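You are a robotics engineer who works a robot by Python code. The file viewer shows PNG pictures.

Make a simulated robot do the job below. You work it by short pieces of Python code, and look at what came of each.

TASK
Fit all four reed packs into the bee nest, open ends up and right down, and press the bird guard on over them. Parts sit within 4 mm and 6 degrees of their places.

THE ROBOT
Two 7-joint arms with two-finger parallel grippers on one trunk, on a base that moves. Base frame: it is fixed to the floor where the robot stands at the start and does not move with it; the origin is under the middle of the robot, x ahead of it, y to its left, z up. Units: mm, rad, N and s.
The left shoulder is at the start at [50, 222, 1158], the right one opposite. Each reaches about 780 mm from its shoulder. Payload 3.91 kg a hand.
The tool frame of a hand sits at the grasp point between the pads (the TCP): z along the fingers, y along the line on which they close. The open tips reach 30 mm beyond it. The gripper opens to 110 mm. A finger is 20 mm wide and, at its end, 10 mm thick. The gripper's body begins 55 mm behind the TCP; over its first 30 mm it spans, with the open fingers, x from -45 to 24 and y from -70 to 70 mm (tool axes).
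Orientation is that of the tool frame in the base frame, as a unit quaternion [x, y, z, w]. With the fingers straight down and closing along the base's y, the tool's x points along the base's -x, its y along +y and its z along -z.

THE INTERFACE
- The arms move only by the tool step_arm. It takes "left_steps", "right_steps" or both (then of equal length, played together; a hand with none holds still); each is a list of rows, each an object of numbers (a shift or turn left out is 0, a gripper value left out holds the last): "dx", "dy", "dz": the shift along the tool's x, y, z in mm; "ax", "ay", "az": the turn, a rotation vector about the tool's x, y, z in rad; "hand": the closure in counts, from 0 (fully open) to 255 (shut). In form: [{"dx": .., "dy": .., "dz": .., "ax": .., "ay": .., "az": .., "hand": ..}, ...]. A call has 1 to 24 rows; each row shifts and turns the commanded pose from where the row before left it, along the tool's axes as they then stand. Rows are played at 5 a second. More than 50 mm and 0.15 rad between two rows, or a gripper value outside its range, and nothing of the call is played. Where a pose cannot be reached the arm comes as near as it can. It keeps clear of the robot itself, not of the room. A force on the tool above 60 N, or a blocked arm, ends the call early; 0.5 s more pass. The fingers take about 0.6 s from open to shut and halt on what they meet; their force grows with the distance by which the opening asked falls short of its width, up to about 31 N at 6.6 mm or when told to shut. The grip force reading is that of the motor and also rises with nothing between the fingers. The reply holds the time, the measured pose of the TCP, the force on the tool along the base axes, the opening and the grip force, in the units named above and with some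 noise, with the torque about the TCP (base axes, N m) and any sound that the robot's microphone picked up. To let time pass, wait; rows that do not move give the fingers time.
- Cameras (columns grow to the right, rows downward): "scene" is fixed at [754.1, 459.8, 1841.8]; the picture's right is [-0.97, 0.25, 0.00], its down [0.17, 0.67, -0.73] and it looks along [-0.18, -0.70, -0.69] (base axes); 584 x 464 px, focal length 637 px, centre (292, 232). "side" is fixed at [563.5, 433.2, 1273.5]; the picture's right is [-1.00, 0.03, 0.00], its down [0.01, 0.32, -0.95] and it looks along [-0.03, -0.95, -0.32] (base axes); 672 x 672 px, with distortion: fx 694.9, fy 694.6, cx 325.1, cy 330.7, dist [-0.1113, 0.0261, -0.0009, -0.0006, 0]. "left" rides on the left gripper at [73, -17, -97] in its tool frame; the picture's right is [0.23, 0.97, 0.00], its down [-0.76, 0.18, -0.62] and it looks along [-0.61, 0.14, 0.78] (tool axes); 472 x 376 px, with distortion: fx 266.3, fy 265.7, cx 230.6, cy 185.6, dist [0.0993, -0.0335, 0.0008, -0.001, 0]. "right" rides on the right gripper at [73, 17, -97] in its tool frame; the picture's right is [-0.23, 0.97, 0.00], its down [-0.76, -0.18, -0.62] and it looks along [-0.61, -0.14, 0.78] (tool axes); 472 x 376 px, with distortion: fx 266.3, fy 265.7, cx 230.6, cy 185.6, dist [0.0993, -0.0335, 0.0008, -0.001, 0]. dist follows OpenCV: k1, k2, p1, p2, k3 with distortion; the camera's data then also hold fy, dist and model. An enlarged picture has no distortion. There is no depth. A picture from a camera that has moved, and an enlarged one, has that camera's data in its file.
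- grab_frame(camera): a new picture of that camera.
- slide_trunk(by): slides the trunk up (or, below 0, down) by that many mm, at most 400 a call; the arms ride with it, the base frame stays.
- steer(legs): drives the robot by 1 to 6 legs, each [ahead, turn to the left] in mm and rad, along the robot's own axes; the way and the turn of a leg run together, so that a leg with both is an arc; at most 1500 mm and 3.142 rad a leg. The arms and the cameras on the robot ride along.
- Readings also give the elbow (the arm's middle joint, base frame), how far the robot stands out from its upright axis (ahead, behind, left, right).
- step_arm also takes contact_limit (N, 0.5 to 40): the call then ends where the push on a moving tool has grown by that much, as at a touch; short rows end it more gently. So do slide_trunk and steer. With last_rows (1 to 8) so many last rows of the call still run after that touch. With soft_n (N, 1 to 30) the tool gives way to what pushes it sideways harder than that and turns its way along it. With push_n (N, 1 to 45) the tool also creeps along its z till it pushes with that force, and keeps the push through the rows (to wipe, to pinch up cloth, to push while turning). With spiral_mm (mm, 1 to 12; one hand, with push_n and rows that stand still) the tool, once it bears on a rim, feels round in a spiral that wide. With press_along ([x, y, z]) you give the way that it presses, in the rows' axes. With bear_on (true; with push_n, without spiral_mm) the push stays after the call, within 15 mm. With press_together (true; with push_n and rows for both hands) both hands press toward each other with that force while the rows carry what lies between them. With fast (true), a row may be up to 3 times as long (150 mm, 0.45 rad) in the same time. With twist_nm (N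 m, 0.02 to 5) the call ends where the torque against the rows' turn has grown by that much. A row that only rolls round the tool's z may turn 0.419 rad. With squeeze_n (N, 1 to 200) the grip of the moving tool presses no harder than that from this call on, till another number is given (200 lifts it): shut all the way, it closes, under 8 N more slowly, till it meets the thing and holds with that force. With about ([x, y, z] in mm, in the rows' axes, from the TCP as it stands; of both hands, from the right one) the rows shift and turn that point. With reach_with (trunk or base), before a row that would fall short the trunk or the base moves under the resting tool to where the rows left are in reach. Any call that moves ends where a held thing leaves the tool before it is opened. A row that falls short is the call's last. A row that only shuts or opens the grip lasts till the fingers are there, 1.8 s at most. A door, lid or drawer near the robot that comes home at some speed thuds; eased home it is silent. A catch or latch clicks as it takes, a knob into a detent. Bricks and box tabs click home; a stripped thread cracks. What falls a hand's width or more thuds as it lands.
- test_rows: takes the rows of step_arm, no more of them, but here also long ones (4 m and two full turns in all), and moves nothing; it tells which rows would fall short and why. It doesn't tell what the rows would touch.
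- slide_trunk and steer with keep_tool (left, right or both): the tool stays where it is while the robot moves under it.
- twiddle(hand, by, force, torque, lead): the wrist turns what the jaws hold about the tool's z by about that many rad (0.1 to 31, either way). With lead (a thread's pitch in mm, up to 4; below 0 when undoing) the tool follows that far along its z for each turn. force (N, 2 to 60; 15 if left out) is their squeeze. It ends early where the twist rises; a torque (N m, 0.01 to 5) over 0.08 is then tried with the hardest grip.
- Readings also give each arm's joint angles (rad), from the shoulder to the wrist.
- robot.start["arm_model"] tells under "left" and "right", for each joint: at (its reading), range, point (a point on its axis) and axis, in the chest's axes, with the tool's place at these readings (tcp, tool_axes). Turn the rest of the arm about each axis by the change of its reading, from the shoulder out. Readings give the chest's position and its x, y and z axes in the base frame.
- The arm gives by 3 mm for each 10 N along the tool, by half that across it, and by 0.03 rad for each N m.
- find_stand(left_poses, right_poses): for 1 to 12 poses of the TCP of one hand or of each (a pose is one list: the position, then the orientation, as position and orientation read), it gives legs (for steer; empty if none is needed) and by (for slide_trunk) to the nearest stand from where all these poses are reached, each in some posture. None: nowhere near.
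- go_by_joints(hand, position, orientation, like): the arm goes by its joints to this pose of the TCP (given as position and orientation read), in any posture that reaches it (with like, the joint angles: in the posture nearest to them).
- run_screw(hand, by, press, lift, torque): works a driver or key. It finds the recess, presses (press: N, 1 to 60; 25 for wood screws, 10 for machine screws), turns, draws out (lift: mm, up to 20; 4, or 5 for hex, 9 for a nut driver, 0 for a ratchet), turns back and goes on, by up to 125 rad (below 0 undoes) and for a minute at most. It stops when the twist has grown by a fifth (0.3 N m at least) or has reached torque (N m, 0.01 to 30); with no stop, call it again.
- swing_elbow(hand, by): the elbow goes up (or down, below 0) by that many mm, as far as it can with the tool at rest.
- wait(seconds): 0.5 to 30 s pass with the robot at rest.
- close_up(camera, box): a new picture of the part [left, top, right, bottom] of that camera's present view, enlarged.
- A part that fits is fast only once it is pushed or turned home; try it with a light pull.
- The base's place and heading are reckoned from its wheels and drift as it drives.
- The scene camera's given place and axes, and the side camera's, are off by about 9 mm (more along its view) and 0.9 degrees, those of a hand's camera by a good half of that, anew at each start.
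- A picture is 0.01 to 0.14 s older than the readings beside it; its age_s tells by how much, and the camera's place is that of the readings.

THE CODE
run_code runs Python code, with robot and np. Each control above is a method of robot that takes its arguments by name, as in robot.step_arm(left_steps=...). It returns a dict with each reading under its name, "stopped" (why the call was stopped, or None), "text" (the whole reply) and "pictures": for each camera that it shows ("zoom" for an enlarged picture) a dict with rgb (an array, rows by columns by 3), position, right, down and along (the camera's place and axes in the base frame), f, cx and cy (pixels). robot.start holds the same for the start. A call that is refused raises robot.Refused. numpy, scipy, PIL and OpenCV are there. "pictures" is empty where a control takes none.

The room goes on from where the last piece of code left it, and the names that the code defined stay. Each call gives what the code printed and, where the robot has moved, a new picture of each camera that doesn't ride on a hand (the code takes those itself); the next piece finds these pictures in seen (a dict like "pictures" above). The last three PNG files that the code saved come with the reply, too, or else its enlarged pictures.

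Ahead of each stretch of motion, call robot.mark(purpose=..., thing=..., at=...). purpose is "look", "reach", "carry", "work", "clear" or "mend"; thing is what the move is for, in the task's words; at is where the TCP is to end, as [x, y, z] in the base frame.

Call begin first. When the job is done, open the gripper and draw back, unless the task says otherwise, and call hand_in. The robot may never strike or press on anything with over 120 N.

Request:
begin()

```text
The code runs in /workdir/runs/start0.
t: 0.0
left_position: [435.8, -3.8, 1132.5]
left_orientation: [0.0, 1.0, -0.001, 0.0]
left_contact_force: [-0.1, 0.0, 0.4]
left_ft_torque: [-0.01, -0.04, 0.03]
left_opening: 109.8
left_grasp_force: 0.1
left_joint angles: [1.958, 0.183, -1.543, 1.384, -1.211, 1.733, -1.906]
left_elbow: [322.0, 256.8, 1271.3]
right_position: [274.8, -295.8, 1134.6]
right_orientation: [0.001, 1.0, 0.001, 0.0]
right_contact_force: [-0.8, -0.2, 0.5]
right_ft_torque: [-0.02, 0.06, 0.02]
right_opening: 109.9
right_grasp_force: 0.1
right_joint angles: [-0.023, 1.965, 0.536, 2.244, -0.944, 1.684, -2.316]
right_elbow: [70.4, -491.4, 1280.1]
trunk travel left (down, up): [-400.0, 82.0]
robot x, y, heading: [-1.0, -0.1, 0.004]
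stands out: [480.0, 293.0, 315.0, 565.0]
chest position: [1.5, -0.4, 1157.6]
chest axes: [[1.0, 0.0, 0.0], [0.0, 1.0, 0.0], [0.0, 0.0, 1.0]]
at 0 s; pictures: scene, side
```

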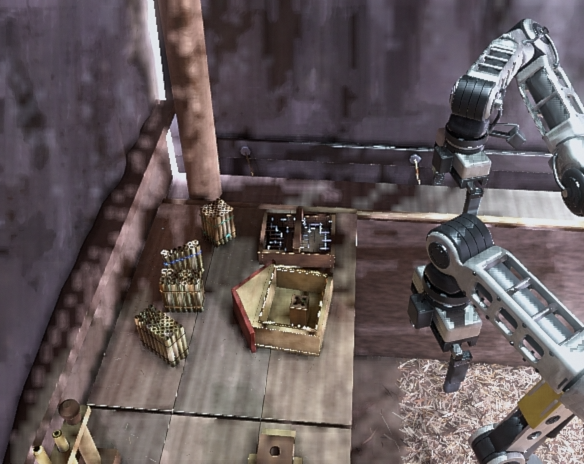

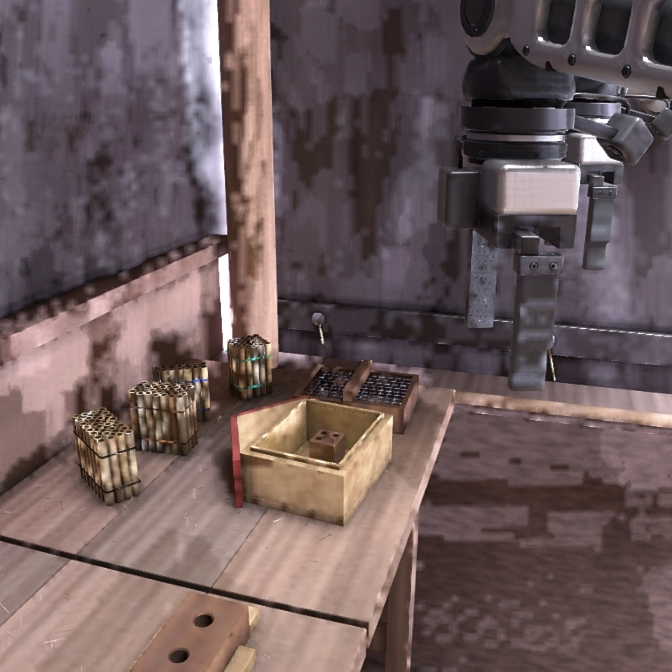

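```python
import os, cv2, json
from PIL import Image
print(robot.start.keys())
for k,v in robot.start['pictures'].items():
    print(k,{a:(b if a!='rgb' else b.shape) for a,b in v.items()})
P={}
def save(p,name,s=1):
    im=Image.fromarray(p['rgb'])
    if s!=1: im=im.resize((int(im.width*s),int(im.height*s)),Image.LANCZOS)
    im.save(name)
def cu(cam,box,name):
    r=robot.close_up(camera=cam,box=box)
    p=r['pictures']['zoom']; P[name]=p; save(p,name+'.png')
    print(name,{a:(b if a!='rgb' else b.shape) for a,b in p.items()})
    return p
cu('scene',[225,195,350,365],'sc_nest')
cu('scene',[120,190,255,375],'sc_packs')
cu('side',[215,345,435,535],'sd_nest')
```

```text
dict_keys(['stopped', 'text', 't', 'left_position', 'left_orientation', 'left_contact_force', 'left_ft_torque', 'left_opening', 'left_grasp_force', 'left_joint angles', 'left_elbow', 'right_position', 'right_orientation', 'right_contact_force', 'right_ft_torque', 'right_opening', 'right_grasp_force', 'right_joint angles', 'right_elbow', 'trunk travel left (down, up)', 'robot x, y, heading', 'stands out', 'chest position', 'chest axes', 'pictures', 'arm_model'])
scene {'position': array([ 754.1,  459.8, 1841.8]), 'right': array([-0.9693,  0.2457,  0.    ]), 'down': array([ 0.1691,  0.6671, -0.7256]), 'along': array([-0.1783, -0.7033, -0.6882]), 'f': 637.4, 'cx': 292.0, 'cy': 232.0, 'age_s': 0.034, 'rgb': (464, 584, 3)}
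right {'position': array([ 204.1, -276. , 1232.6]), 'right': array([ 0.2273,  0.9738, -0.0011]), 'down': array([ 0.7614, -0.177 ,  0.6237]), 'along': array([ 0.6072, -0.1427, -0.7817]), 'f': 266.3, 'cx': 230.6, 'cy': 185.6, 'fy': 265.7, 'dist': array([ 0.0993, -0.0335,  0.0008, -0.001 ,  0.    ]), 'model': 'radial', 'age_s': 0.03, 'rgb': (376, 472, 3)}
left {'position': array([ 361.5,  -21.2, 1231.4]), 'right': array([-2.278e-01,  9.737e-01, -9.000e-04]), 'down': array([0.7618, 0.1788, 0.6226]), 'along': array([ 0.6064,  0.1412, -0.7825]), 'f': 266.3, 'cx': 230.6, 'cy': 185.6, 'fy': 265.7, 'dist': array([ 0.0993, -0.0335,  0.0008, -0.001 ,  0.    ]), 'model': 'radial', 'age_s': 0.034, 'rgb': (376, 472, 3)}
side {'position': array([ 563.5,  433.2, 1273.5]), 'right': array([-0.9995,  0.0321,  0.    ]), 'down': array([ 0.0104,  0.3243, -0.9459]), 'along': array([-0.0303, -0.9454, -0.3244]), 'f': 694.9, 'cx': 325.1, 'cy': 330.7, 'fy': 694.6, 'dist': array([-0.1113,  0.0261, -0.0009, -0.0006,  0.    ]), 'model': 'radial', 'age_s': 0.044, 'rgb': (672, 672, 3)}
sc_nest {'position': array([ 754.1,  459.8, 1841.8]), 'right': array([-0.9693,  0.2457,  0.    ]), 'down': array([ 0.1691,  0.6671, -0.7256]), 'along': array([-0.1783, -0.7033, -0.6882]), 'f': 1739.8, 'cx': 304.3, 'cy': 101.0, 'age_s': 0.034, 'rgb': (464, 584, 3)}
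sc_packs {'position': array([ 754.1,  459.8, 1841.8]), 'right': array([-0.9693,  0.2457,  0.    ]), 'down': array([ 0.1691,  0.6671, -0.7256]), 'along': array([-0.1783, -0.7033, -0.6882]), 'f': 1598.7, 'cx': 554.1, 'cy': 105.3, 'age_s': 0.034, 'rgb': (464, 584, 3)}
sd_nest {'position': array([ 563.5,  433.2, 1273.5]), 'right': array([-0.9995,  0.0321,  0.    ]), 'down': array([ 0.0104,  0.3243, -0.9459]), 'along': array([-0.0303, -0.9454, -0.3244]), 'f': 2095.3, 'cx': 335.9, 'cy': 1.9, 'age_s': 0.044, 'rgb': (672, 672, 3)}
at 0 s; pictures: sc_nest.png, sc_packs.png, sd_nest.png
```

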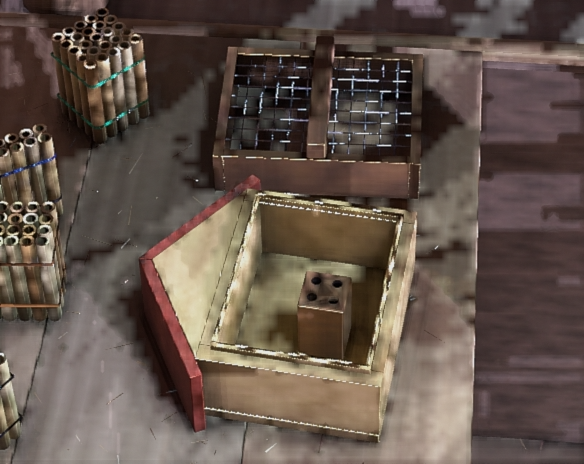

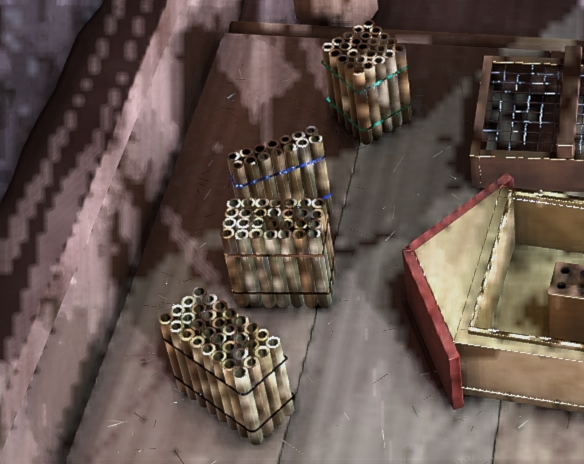

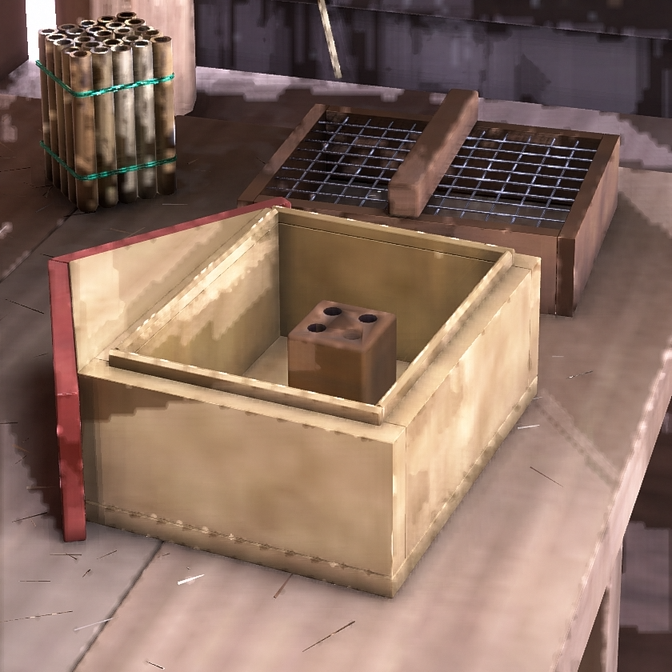

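```python
for c in ['left','right']:
    P[c+'0']=robot.grab_frame(camera=c)['pictures'][c]; save(P[c+'0'],c+'0.png',2)
cu('side',[60,320,280,520],'sd_packs')
```

```text
sd_packs {'position': array([ 563.5,  433.2, 1273.5]), 'right': array([-0.9995,  0.0321,  0.    ]), 'down': array([ 0.0104,  0.3243, -0.9459]), 'along': array([-0.0303, -0.9454, -0.3244]), 'f': 2061.7, 'cx': 805.8, 'cy': 63.7, 'age_s': 0.044, 'rgb': (672, 672, 3)}
at 0 s; pictures: left0.png, right0.png, sd_packs.png
```

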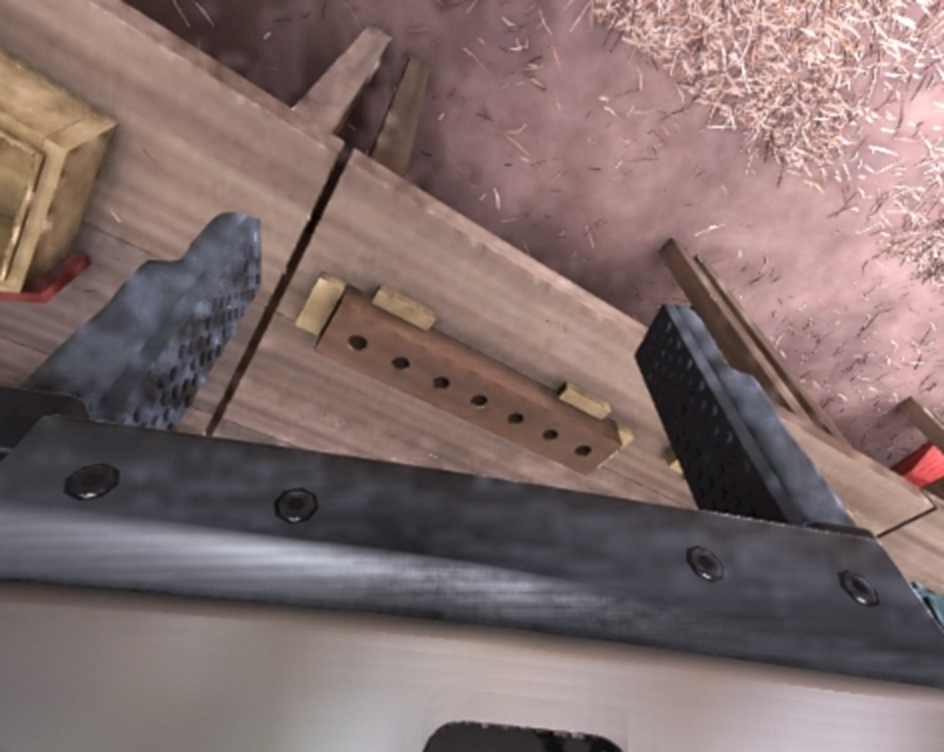

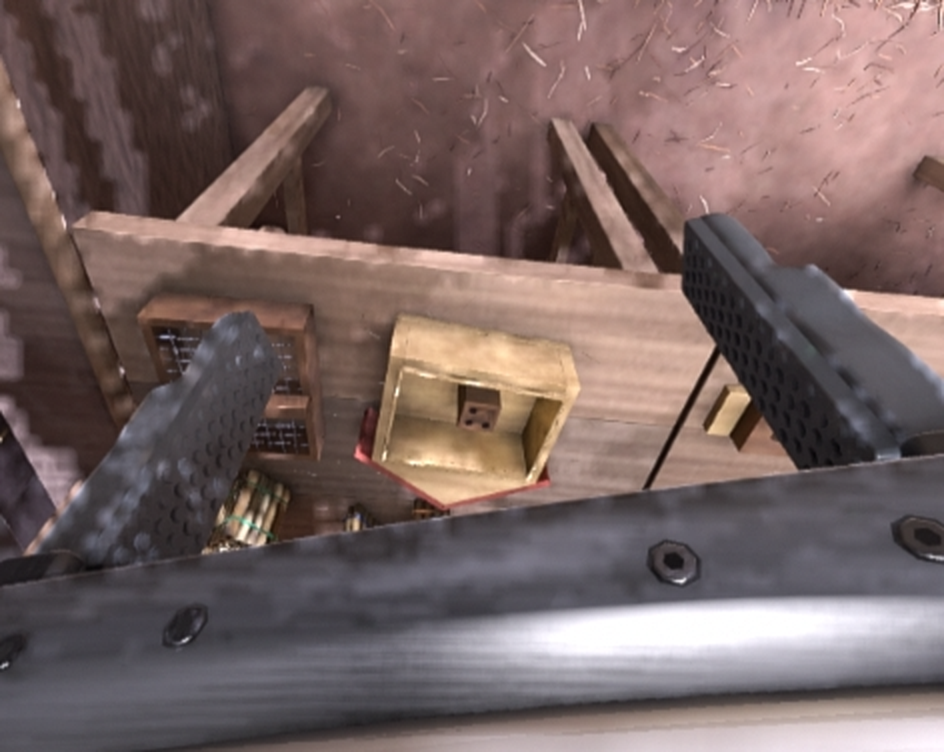

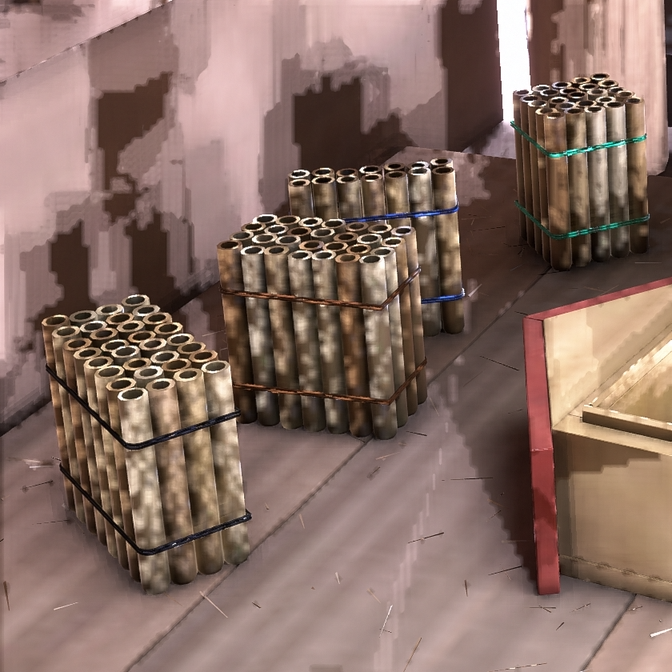

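```python
a=cu('side',[65,395,155,510],'sd_black')
b=cu('side',[120,350,220,465],'sd_brown')
c=cu('side',[210,322,290,410],'sd_green')
```

```text
sd_black {'position': array([ 563.5,  433.2, 1273.5]), 'right': array([-0.9995,  0.0321,  0.    ]), 'down': array([ 0.0104,  0.3243, -0.9459]), 'along': array([-0.0303, -0.9454, -0.3244]), 'f': 3928.5, 'cx': 1572.3, 'cy': -366.9, 'age_s': 0.044, 'rgb': (672, 672, 3)}
sd_brown {'position': array([ 563.5,  433.2, 1273.5]), 'right': array([-0.9995,  0.0321,  0.    ]), 'down': array([ 0.0104,  0.3243, -0.9459]), 'along': array([-0.0303, -0.9454, -0.3244]), 'f': 3993.9, 'cx': 1236.1, 'cy': -111.5, 'age_s': 0.044, 'rgb': (672, 672, 3)}
sd_green {'position': array([ 563.5,  433.2, 1273.5]), 'right': array([-0.9995,  0.0321,  0.    ]), 'down': array([ 0.0104,  0.3243, -0.9459]), 'along': array([-0.0303, -0.9454, -0.3244]), 'f': 5281.2, 'cx': 908.7, 'cy': 65.8, 'age_s': 0.044, 'rgb': (672, 672, 3)}
at 0 s; pictures: sd_black.png, sd_brown.png, sd_green.png
```

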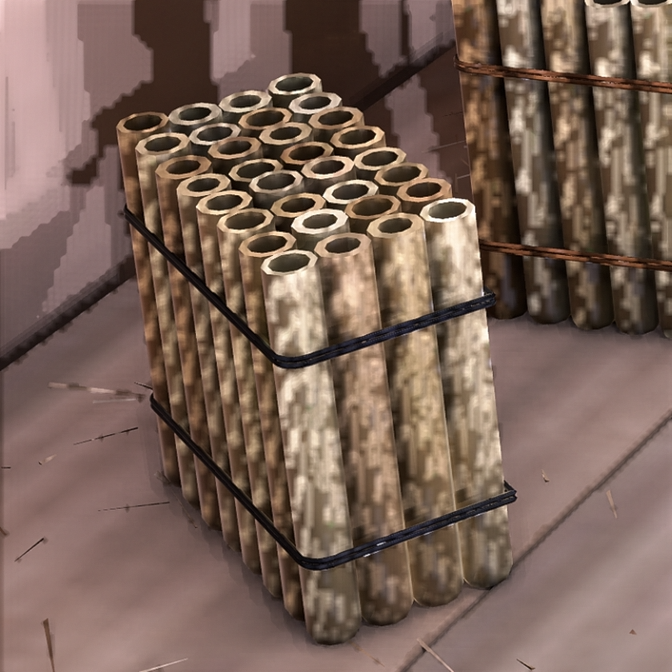

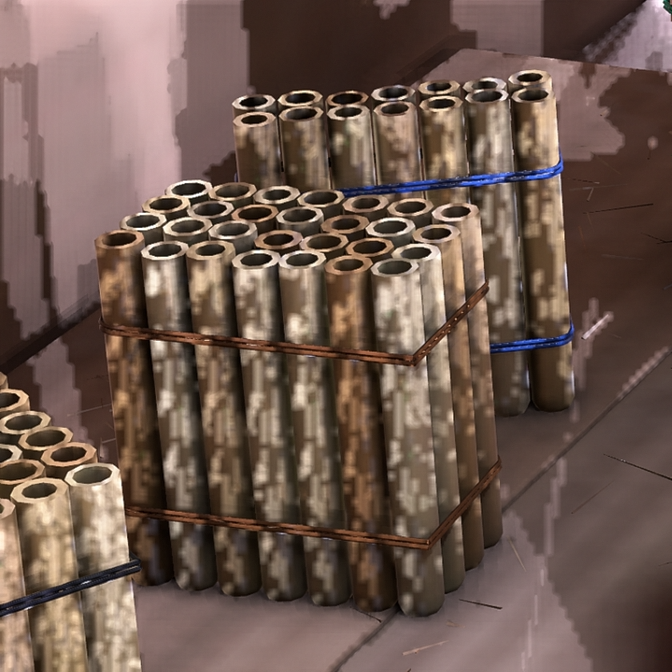

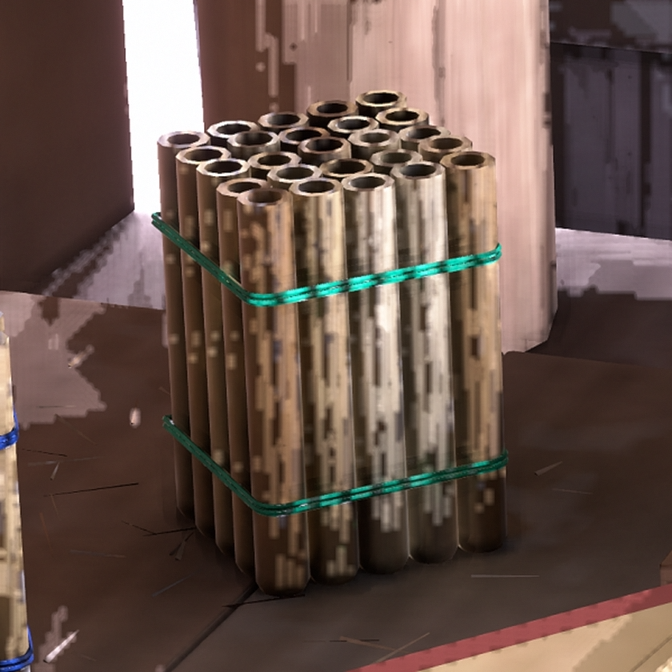

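```python
a=cu('scene',[125,297,200,372],'sc_black')
b=cu('scene',[145,235,220,318],'sc_brown')
c=cu('scene',[185,190,255,252],'sc_green')
for n in ['sc_black','sc_brown','sc_green']: save(P[n],n+'.png',1.6)
```

```text
sc_black {'position': array([ 754.1,  459.8, 1841.8]), 'right': array([-0.9693,  0.2457,  0.    ]), 'down': array([ 0.1691,  0.6671, -0.7256]), 'along': array([-0.1783, -0.7033, -0.6882]), 'f': 3943.5, 'cx': 1093.2, 'cy': -402.1, 'age_s': 0.034, 'rgb': (464, 584, 3)}
sc_brown {'position': array([ 754.1,  459.8, 1841.8]), 'right': array([-0.9693,  0.2457,  0.    ]), 'down': array([ 0.1691,  0.6671, -0.7256]), 'along': array([-0.1783, -0.7033, -0.6882]), 'f': 3563.4, 'cx': 904.1, 'cy': -16.8, 'age_s': 0.034, 'rgb': (464, 584, 3)}
sc_green {'position': array([ 754.1,  459.8, 1841.8]), 'right': array([-0.9693,  0.2457,  0.    ]), 'down': array([ 0.1691,  0.6671, -0.7256]), 'along': array([-0.1783, -0.7033, -0.6882]), 'f': 4770.3, 'cx': 830.8, 'cy': 314.3, 'age_s': 0.034, 'rgb': (464, 584, 3)}
at 0 s; pictures: sc_black.png, sc_brown.png, sc_green.png
```

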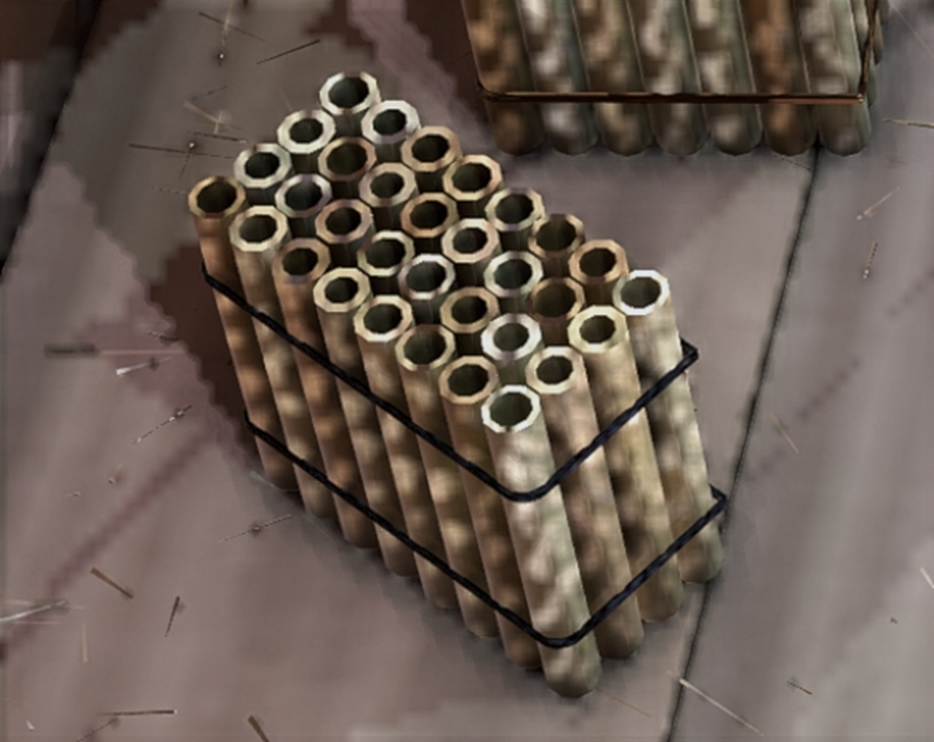

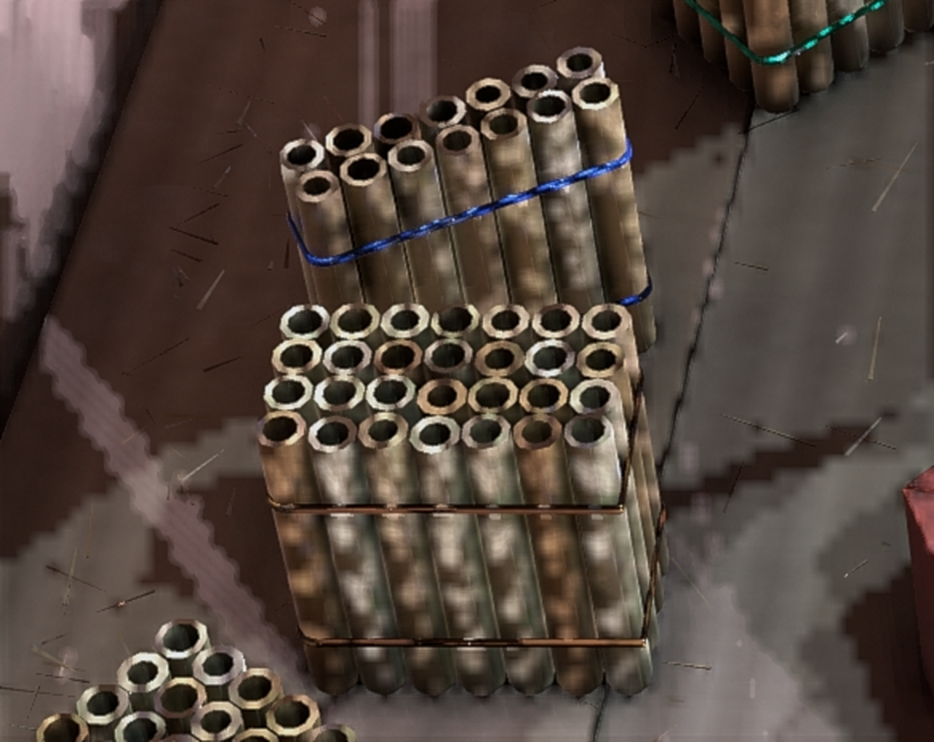

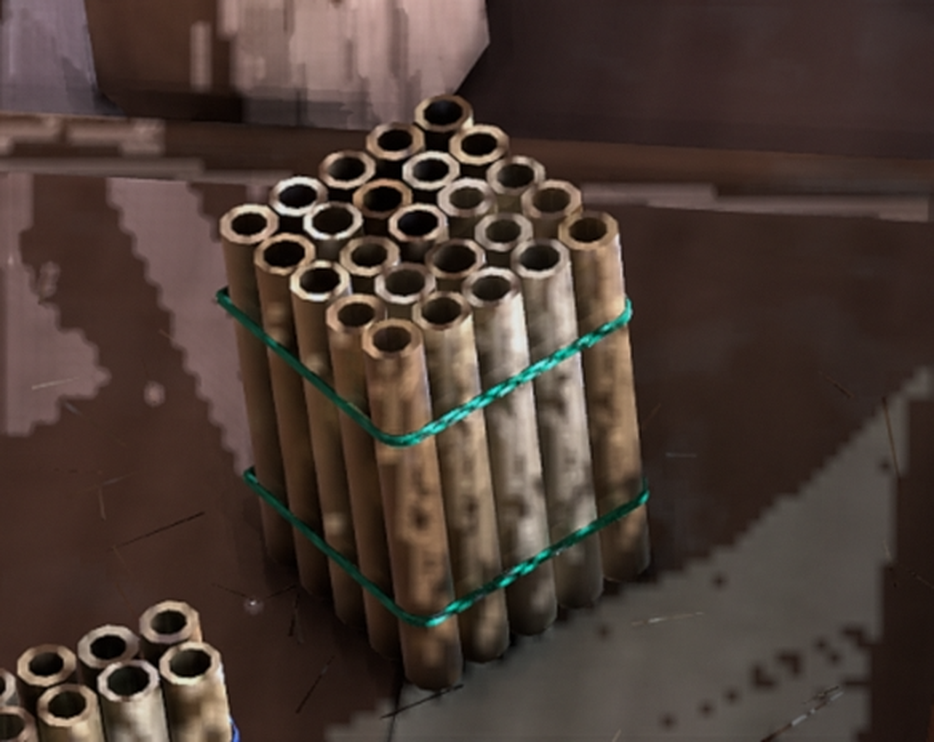

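```python
def ray(p,uv):
    u,v=uv
    if 'dist' in p and p.get('dist') is not None:
        K=np.array([[p['f'],0,p['cx']],[0,p.get('fy',p['f']),p['cy']],[0,0,1]])
        x,y=cv2.undistortPoints(np.array([[[u,v]]],float),K,np.array(p['dist']))[0,0]
    else:
        x,y=(u-p['cx'])/p['f'],(v-p['cy'])/p['f']
    d=x*p['right']+y*p['down']+p['along']
    return np.array(p['position'],float),d/np.linalg.norm(d)
def tri(obs):
    A=np.zeros((3,3));b=np.zeros(3);rs=[]
    for p,uv in obs:
        o,d=ray(p,uv);M=np.eye(3)-np.outer(d,d);A+=M;b+=M@o;rs.append((o,M))
    X=np.linalg.solve(A,b)
    return X,[round(float(np.linalg.norm(M@(X-o))),1) for o,M in rs]
def onz(p,uv,z):
    o,d=ray(p,uv);return o+d*(z-o[2])/d[2]
np.set_printoptions(precision=1,suppress=True,linewidth=160)
S=lambda uv,s:((uv[0]+.5)/s-.5,(uv[1]+.5)/s-.5)
C={'black':('sd_black',[(289,262),(447,209),(295,83),(142,121)],'sc_black',[(511,409),(641,291),(349,92),(216,196)]),
'brown':('sd_brown',[(119,239),(395,267),(456,211),(190,188)],'sc_brown',[(282,430),(588,430),(605,320),(304,321)]),
'blue':('sd_brown',[(255,119),(533,95),(529,77),(254,101)],'sc_brown',[(317,186),(595,93),(580,63),(302,155)]),
'green':('sd_green',[(265,197),(468,159),(380,98),(183,138)],'sc_green',[(393,339),(588,229),(443,112),(248,223)])}
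for k,(a,ua,b,ub) in C.items():
    Xs=[]
    for x,y in zip(ua,ub):
        X,e=tri([(P[a],x),(P[b],S(y,1.6))]);Xs.append(X);print(k,X,e)
    Xs=np.array(Xs);print(' c',Xs.mean(0),[round(np.linalg.norm(Xs[i]-Xs[(i+1)%4]),1) for i in range(4)])
cu('scene',[228,255,342,362],'sc_nest2');save(P['sc_nest2'],'sc_nest2.png',2)
cu('side',[225,385,400,530],'sd_nest2');save(P['sd_nest2'],'sd_nest2.png',1.5)
cu('right',[170,150,300,265],'r_nest');save(P['r_nest'],'r_nest.png',2)
```

```text
black [ 801.6 -290.9  892.6] [0.5, 0.5]
black [ 774.7 -312.2  893.2] [0.4, 0.4]
black [ 823.7 -375.4  892.7] [0.2, 0.2]
black [ 850.7 -354.2  894.2] [0.4, 0.4]
 c [ 812.7 -333.2  893.2] [np.float64(34.3), np.float64(79.9), np.float64(34.4), np.float64(80.1)]
brown [ 796.4 -429.1  894.1] [0.1, 0.1]
brown [ 730.1 -413.6  892.9] [0.1, 0.1]
brown [ 721.5 -446.8  892.2] [0.4, 0.4]
brown [ 787.9 -463.7  891.9] [0.3, 0.3]
 c [ 759.  -438.3  892.8] [np.float64(68.1), np.float64(34.3), np.float64(68.6), np.float64(35.6)]
blue [ 780.5 -505.1  892.9] [0.3, 0.3]
blue [ 713.2 -520.6  892.2] [0.5, 0.5]
blue [ 715.4 -530.4  893.3] [0.4, 0.4]
blue [ 782.8 -515.4  893.6] [0.3, 0.3]
 c [ 748.  -517.9  893. ] [np.float64(69.0), np.float64(10.0), np.float64(69.0), np.float64(10.6)]
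green [ 664.5 -595.5  893. ] [0.7, 0.7]
green [ 623.9 -617.1  892.9] [1.0, 1.0]
green [ 644.8 -657.4  892.8] [0.9, 0.9]
green [ 685.6 -636.   891.6] [0.9, 0.9]
 c [ 654.7 -626.5  892.6] [np.float64(46.0), np.float64(45.4), np.float64(46.0), np.float64(45.6)]
sc_nest2 {'position': array([ 754.1,  459.8, 1841.8]), 'right': array([-1. ,  0.2,  0. ]), 'down': array([ 0.2,  0.7, -0.7]), 'along': array([-0.2, -0.7, -0.7]), 'f': 2764.1, 'cx': 322.4, 'cy': -99.7, 'age_s': 0.034, 'rgb': (464, 584, 3)}
sd_nest2 {'position': array([ 563.5,  433.2, 1273.5]), 'right': array([-1.,  0.,  0.]), 'down': array([ 0. ,  0.3, -0.9]), 'along': array([-0. , -0.9, -0.3]), 'f': 2637.9, 'cx': 384.3, 'cy': -150.3, 'age_s': 0.044, 'rgb': (672, 672, 3)}
r_nest {'position': array([ 204.1, -276. , 1232.6]), 'right': array([ 0.2,  1. , -0. ]), 'down': array([ 0.8, -0.2,  0.6]), 'along': array([ 0.6, -0.1, -0.8]), 'f': 875.7, 'cx': 221.5, 'cy': 117.0, 'age_s': 0.03, 'rgb': (376, 472, 3)}
at 0 s; pictures: sc_nest2.png, sd_nest2.png, r_nest.png
```

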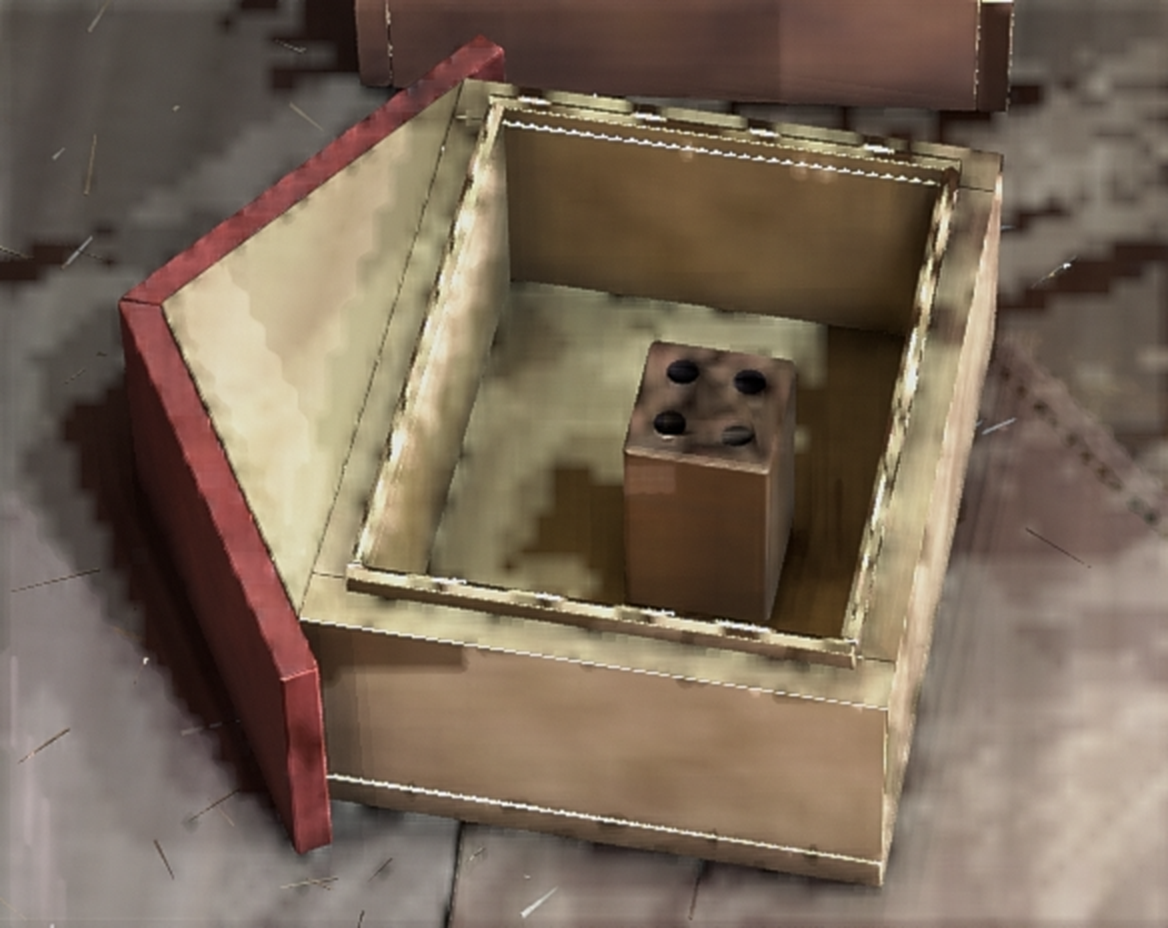

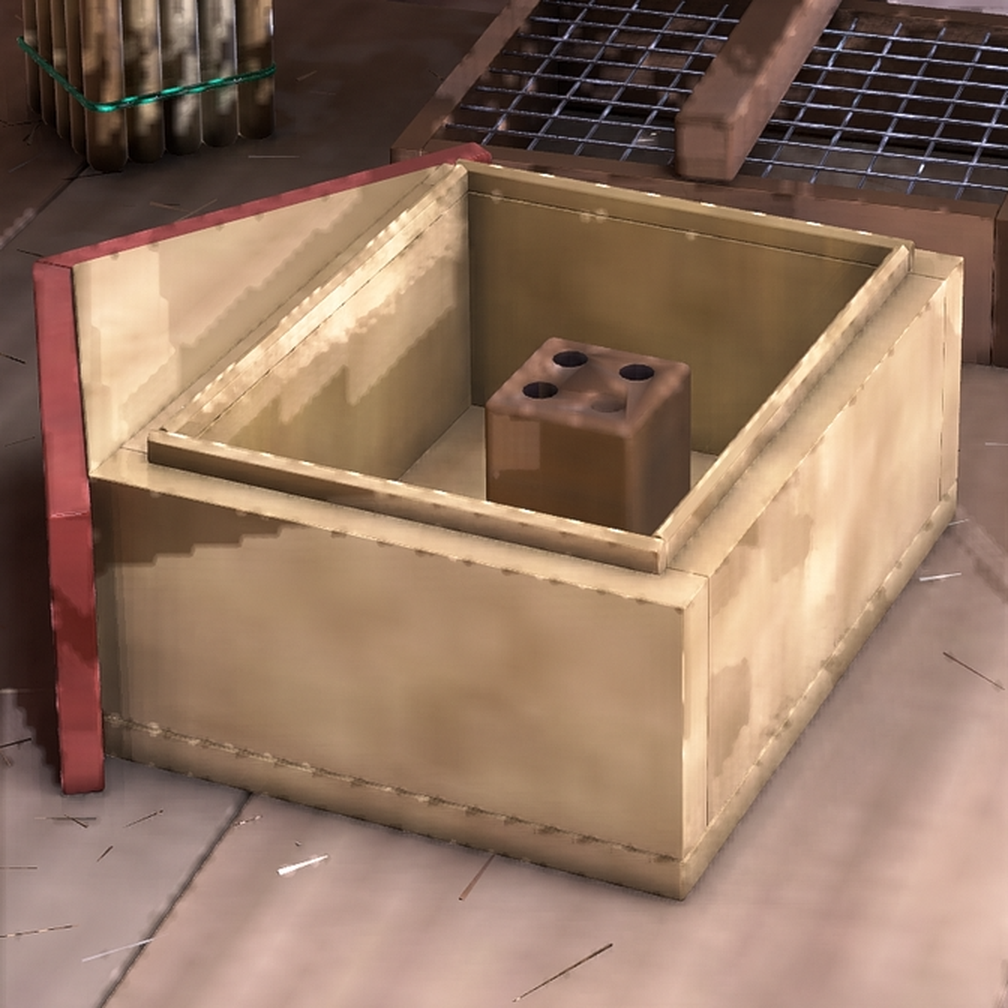

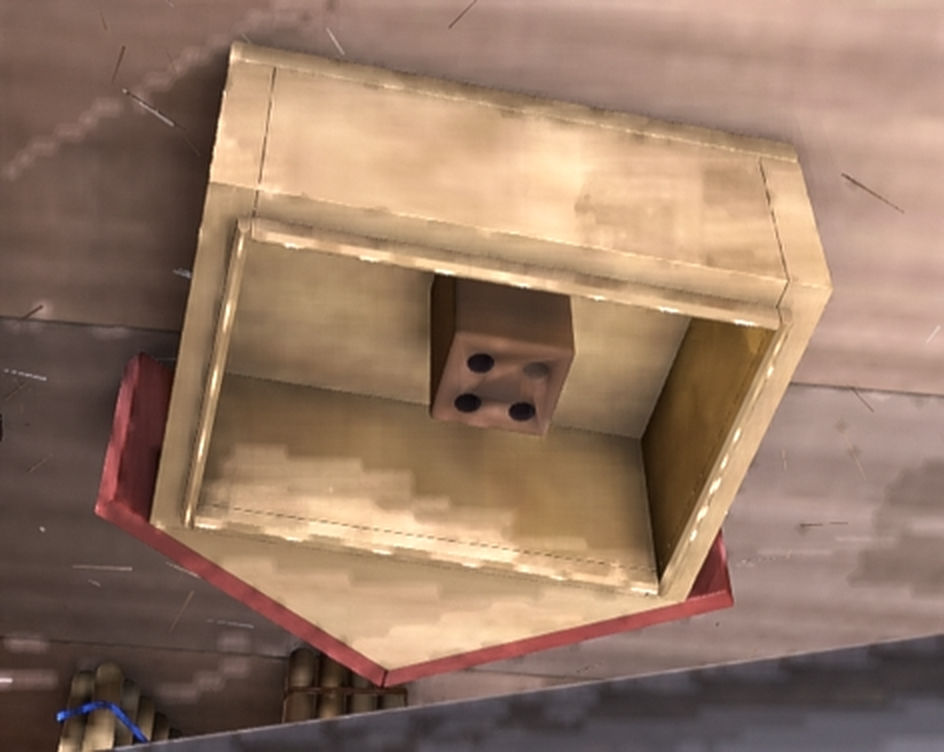

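```python
N={'A':[(887,708),(684,609),(831,290)],'B':[(1002,156),(963,259),(209,182)],'C':[(301,619),(91,476),(685,600)],'D':[(465,79),None,(151,523)],
'A0':[(881,886),(683,900),(796,145)],'B0':[None,(957,514),(232,42)],'apex':[(161,305),(74,266),(387,670)],
'h1':[(682,371),(569,358),(467,402)],'h2':[(750,381),(636,371),(480,363)],'h3':[(670,423),(540,390),(521,411)],'h4':[(737,435),(607,404),(536,370)],
'fl':[(511,281),(471,404),None],'lipA':[(855,648),(663,541),None],'lipC':[(348,567),(149,432),None],'lipB':[(960,161),(913,243),None]}
for k,v in N.items():
    obs=[(P[n],S(uv,s)) for n,s,uv in zip(['sc_nest2','sd_nest2','r_nest'],[2,1.5,2],v) if uv]
    print(k,*tri(obs),'|',*(tri(obs[:2]) if v[0] and v[1] else []))
cu('scene',[250,198,345,275],'sc_guard');save(P['sc_guard'],'sc_guard.png',2)
cu('side',[290,345,430,445],'sd_guard');save(P['sd_guard'],'sd_guard.png',1.5)
cu('right',[60,140,175,240],'r_guard');save(P['r_guard'],'r_guard.png',2)
```

```text
A [ 522.7 -242.4  871.6] [1.3, 2.5, 3.7] | [ 521.2 -243.   869.1] [0.4, 0.4]
B [ 450.  -393.7  871.7] [1.9, 2.7, 4.0] | [ 448.8 -392.9  870.3] [1.2, 1.2]
C [ 641.6 -298.8  871.2] [2.1, 1.6, 3.7] | [ 640.7 -296.9  870.7] [0.0, 0.0]
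D [ 569.7 -450.3  872.8] [2.9, 2.9] |
A0 [ 522.3 -241.7  805.9] [1.0, 2.5, 3.4] | [ 520.6 -243.5  802.3] [0.2, 0.2]
B0 [ 449.5 -394.9  805.6] [3.6, 3.6] |
apex [ 654.2 -398.3  871. ] [2.7, 1.8, 4.3] | [ 653.2 -395.3  870.7] [0.5, 0.5]
h1 [ 541.6 -346.9  871.8] [1.7, 1.9, 3.4] | [ 540.7 -345.8  870.8] [0.5, 0.5]
h2 [ 527.3 -339.9  872.1] [1.7, 2.0, 3.5] | [ 526.3 -338.9  870.9] [0.5, 0.5]
h3 [ 548.3 -332.6  871.8] [1.8, 2.0, 3.6] | [ 547.3 -331.6  870.6] [0.4, 0.4]
h4 [ 534.2 -325.5  871.7] [1.7, 1.8, 3.3] | [ 533.3 -324.3  870.8] [0.6, 0.6]
fl [ 562.1 -431.1  814.6] [0.5, 0.5] | [ 562.1 -431.1  814.6] [0.5, 0.5]
lipA [ 525.1 -254.4  877.5] [0.7, 0.7] | [ 525.1 -254.4  877.5] [0.7, 0.7]
lipC [ 628.7 -303.2  877.4] [0.2, 0.2] | [ 628.7 -303.2  877.4] [0.2, 0.2]
lipB [ 461.  -387.9  876.9] [1.1, 1.1] | [ 461.  -387.9  876.9] [1.1, 1.1]
sc_guard {'position': array([ 754.1,  459.8, 1841.8]), 'right': array([-1. ,  0.2,  0. ]), 'down': array([ 0.2,  0.7, -0.7]), 'along': array([-0.2, -0.7, -0.7]), 'f': 3841.0, 'cx': 258.9, 'cy': 204.9, 'age_s': 0.034, 'rgb': (464, 584, 3)}
sd_guard {'position': array([ 563.5,  433.2, 1273.5]), 'right': array([-1.,  0.,  0.]), 'down': array([ 0. ,  0.3, -0.9]), 'along': array([-0. , -0.9, -0.3]), 'f': 3316.1, 'cx': 168.0, 'cy': 27.2, 'age_s': 0.044, 'rgb': (672, 672, 3)}
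r_guard {'position': array([ 204.1, -276. , 1232.6]), 'right': array([ 0.2,  1. , -0. ]), 'down': array([ 0.8, -0.2,  0.6]), 'along': array([ 0.6, -0.1, -0.8]), 'f': 1008.0, 'cx': 652.2, 'cy': 171.8, 'age_s': 0.03, 'rgb': (376, 472, 3)}
at 0 s; pictures: sc_guard.png, sd_guard.png, r_guard.png
```

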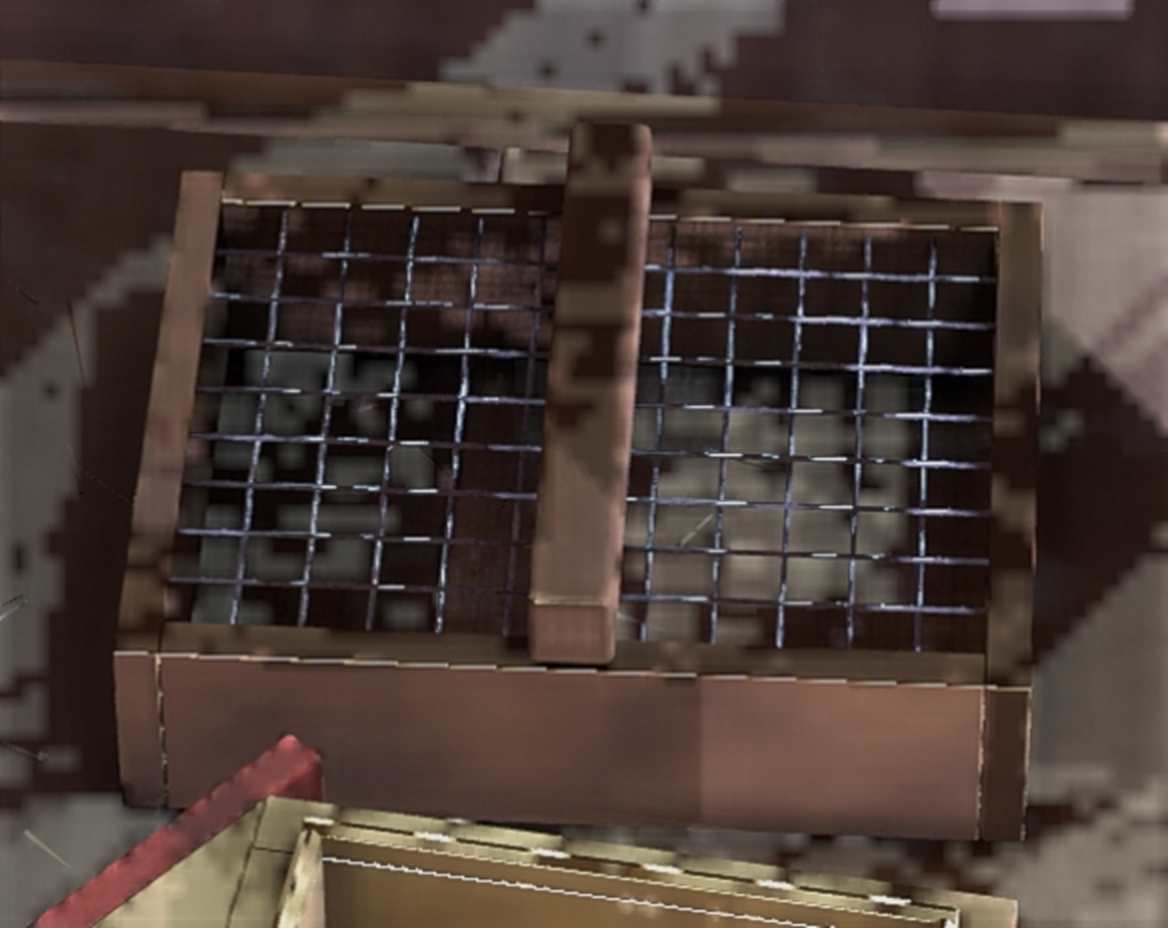

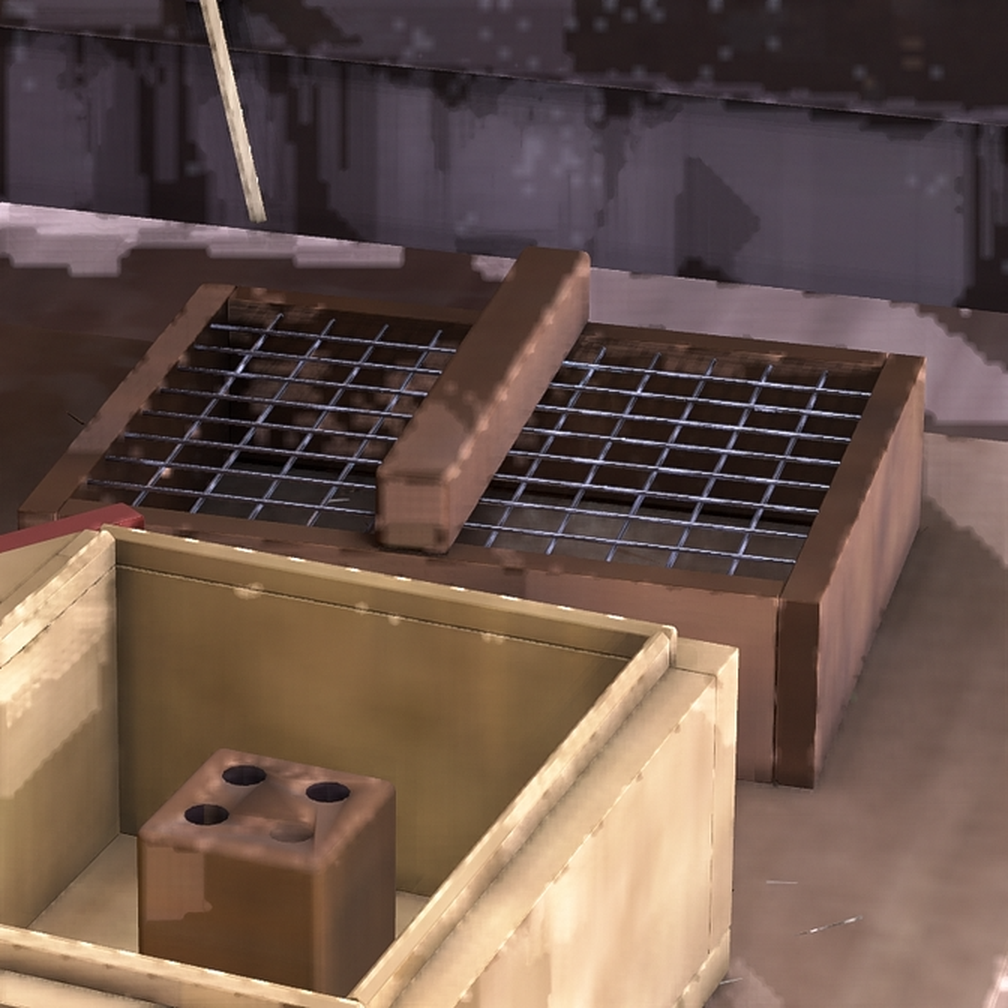

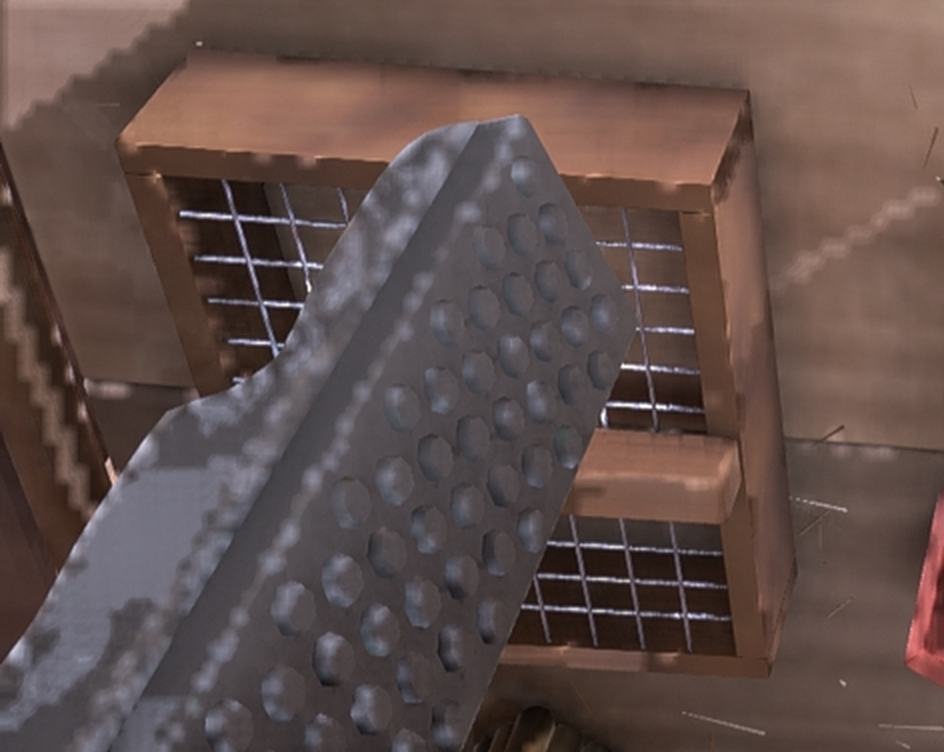

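```python
G={'gA':[(1031,688),(820,603),(714,184)],'gB':[(1042,203),(925,357),(118,142)],'gC':[(114,651),(19,513),(769,660)],'gD':[(182,171),(203,283),None],
'gA0':[(1025,839),(814,789),(749,91)],'hn':[(574,601),(417,478),None],'hf':[(612,124),(557,249),None]}
for k,v in G.items():
    obs=[(P[n],S(uv,s)) for n,s,uv in zip(['sc_guard','sd_guard','r_guard'],[2,1.5,2],v) if uv]
    print(k,*tri(obs),'|',*(tri(obs[:2]) if v[0] and v[1] else []))
for uv in [(90,212),(680,275),(940,293)]: print('edge',onz(P['right0'],S(uv,2),804))
for uv in [(315,90),(560,122),(600,125),(930,160)]: print('foot',onz(P['right0'],S(uv,2),0))
for uv in [(175,5),(350,145),(640,325),(930,500)]: print('edgeL',onz(P['left0'],S(uv,2),804))
sc=robot.start['pictures']['scene'];sd=robot.start['pictures']['side']
for uv in [(356,210),(352,430),(160,203),(88,405),(203,198)]: print('tbl',onz(sc,uv,804))
print(robot.start['arm_model']['right'])
```

```text
gA [ 423.7 -465.2  846.9] [1.5, 2.6, 3.5] | [ 422.4 -465.2  845.1] [1.1, 1.1]
gB [ 382.6 -591.   847.1] [1.9, 2.7, 3.7] | [ 381.6 -590.5  845.5] [1.5, 1.5]
gC [ 582.3 -519.1  843. ] [1.4, 0.6, 1.4] | [ 582.3 -516.4  844. ] [0.6, 0.6]
gD [ 541.6 -641.   845.2] [1.2, 1.2] | [ 541.6 -641.   845.2] [1.2, 1.2]
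gA0 [ 423.2 -465.9  805.8] [1.4, 2.9, 4.1] | [ 421.4 -466.9  802.9] [0.7, 0.7]
hn [ 501.5 -491.1  861.8] [1.2, 1.2] | [ 501.5 -491.1  861.8] [1.2, 1.2]
hf [ 462.1 -614.   863.2] [1.2, 1.2] | [ 462.1 -614.   863.2] [1.2, 1.2]
edge [ 309.3 -607.1  804. ]
edge [ 473.8 -140.9  804. ]
edge [545.6  75.  804. ]
foot [ 376.4 -624.5    0. ]
foot [ 547.5 -143.4    0. ]
foot [573.6 -61.9   0. ]
foot [820.4 613.6   0. ]
edgeL [ 441.5 -191.2  804. ]
edgeL [498.5 -76.  804. ]
edgeL [598.7 207.7 804. ]
edgeL [755.1 642.1 804. ]
tbl [ 313.6 -638.2  804. ]
tbl [507.6 -77.4 804. ]
tbl [ 777.4 -782.9  804. ]
tbl [ 962.6 -244.7  804. ]
tbl [ 671.  -775.6  804. ]
{'at': [-0.02199, 1.96559, 0.53529, 2.24397, -0.94475, 1.68372, -2.3164], 'range': [[-1.15192, 2.96706], [-0.40143, 2.56563], [-2.56563, 2.56563], [0.03491, 2.51327], [-2.86234, 2.86234], [-2.00713, 2.00713], [-3.00197, 3.00197]], 'point': [[50.0, -157.8, 0.0], [50.0, -222.2, 0.0], [50.8, -304.7, 34.3], [69.9, -493.0, 123.5], [143.1, -437.8, 145.6], [275.3, -295.1, 167.8], [275.4, -295.0, 112.8]], 'axis': [[0.0, -1.0, 0.0], [-0.9998, 0.0, 0.022], [0.0085, -0.9231, 0.3846], [-0.4926, 0.3308, 0.8049], [0.6751, 0.729, 0.1135], [-0.7337, 0.6795, -0.0003], [0.0007, 0.0003, -1.0]], 'slides': [False, False, False, False, False, False, False], 'tcp': [275.5, -295.0, -22.2], 'tool_axes': [[-1.0, 0.0014, -0.0007], [0.0014, 1.0, 0.0003], [0.0007, 0.0003, -1.0]]}
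at 0 s; pictures: none, as the robot has not moved
```

```python
from scipy.spatial.transform import Rotation as Rot
def Rdown(deg): return Rot.from_euler('z',deg,degrees=True)*Rot.from_quat([0,1,0,0])
def pose(x,y,z,deg): return [float(x),float(y),float(z)]+[float(q) for q in Rdown(deg).as_quat()]
poses=[pose(748,-518,905,13),pose(748,-518,1020,13),pose(759,-438,905,-14),pose(813,-333,905,-52),pose(813,-333,1020,-52),pose(655,-626,905,-62),
 pose(523,-305,915,65),pose(575,-310,915,-25),pose(565,-380,915,-115),pose(508,-372,915,-25),pose(482,-554,878,-108),pose(546,-346,945,-25)]
r=robot.find_stand(right_poses=poses);print(r['text'])
cu('scene',[400,280,584,464],'sc_rob');save(P['sc_rob'],'sc_rob.png',1.5)
```

```text
legs: [[0.0, -0.588], [270.4, 0.0], [0.0, 0.85]]
by: -200.0
sc_rob {'position': array([ 754.1,  459.8, 1841.8]), 'right': array([-1. ,  0.2,  0. ]), 'down': array([ 0.2,  0.7, -0.7]), 'along': array([-0.2, -0.7, -0.7]), 'f': 1607.4, 'cx': -152.3, 'cy': -121.0, 'age_s': 0.034, 'rgb': (464, 584, 3)}
at 0 s; pictures: scene, side, sc_rob.png
```

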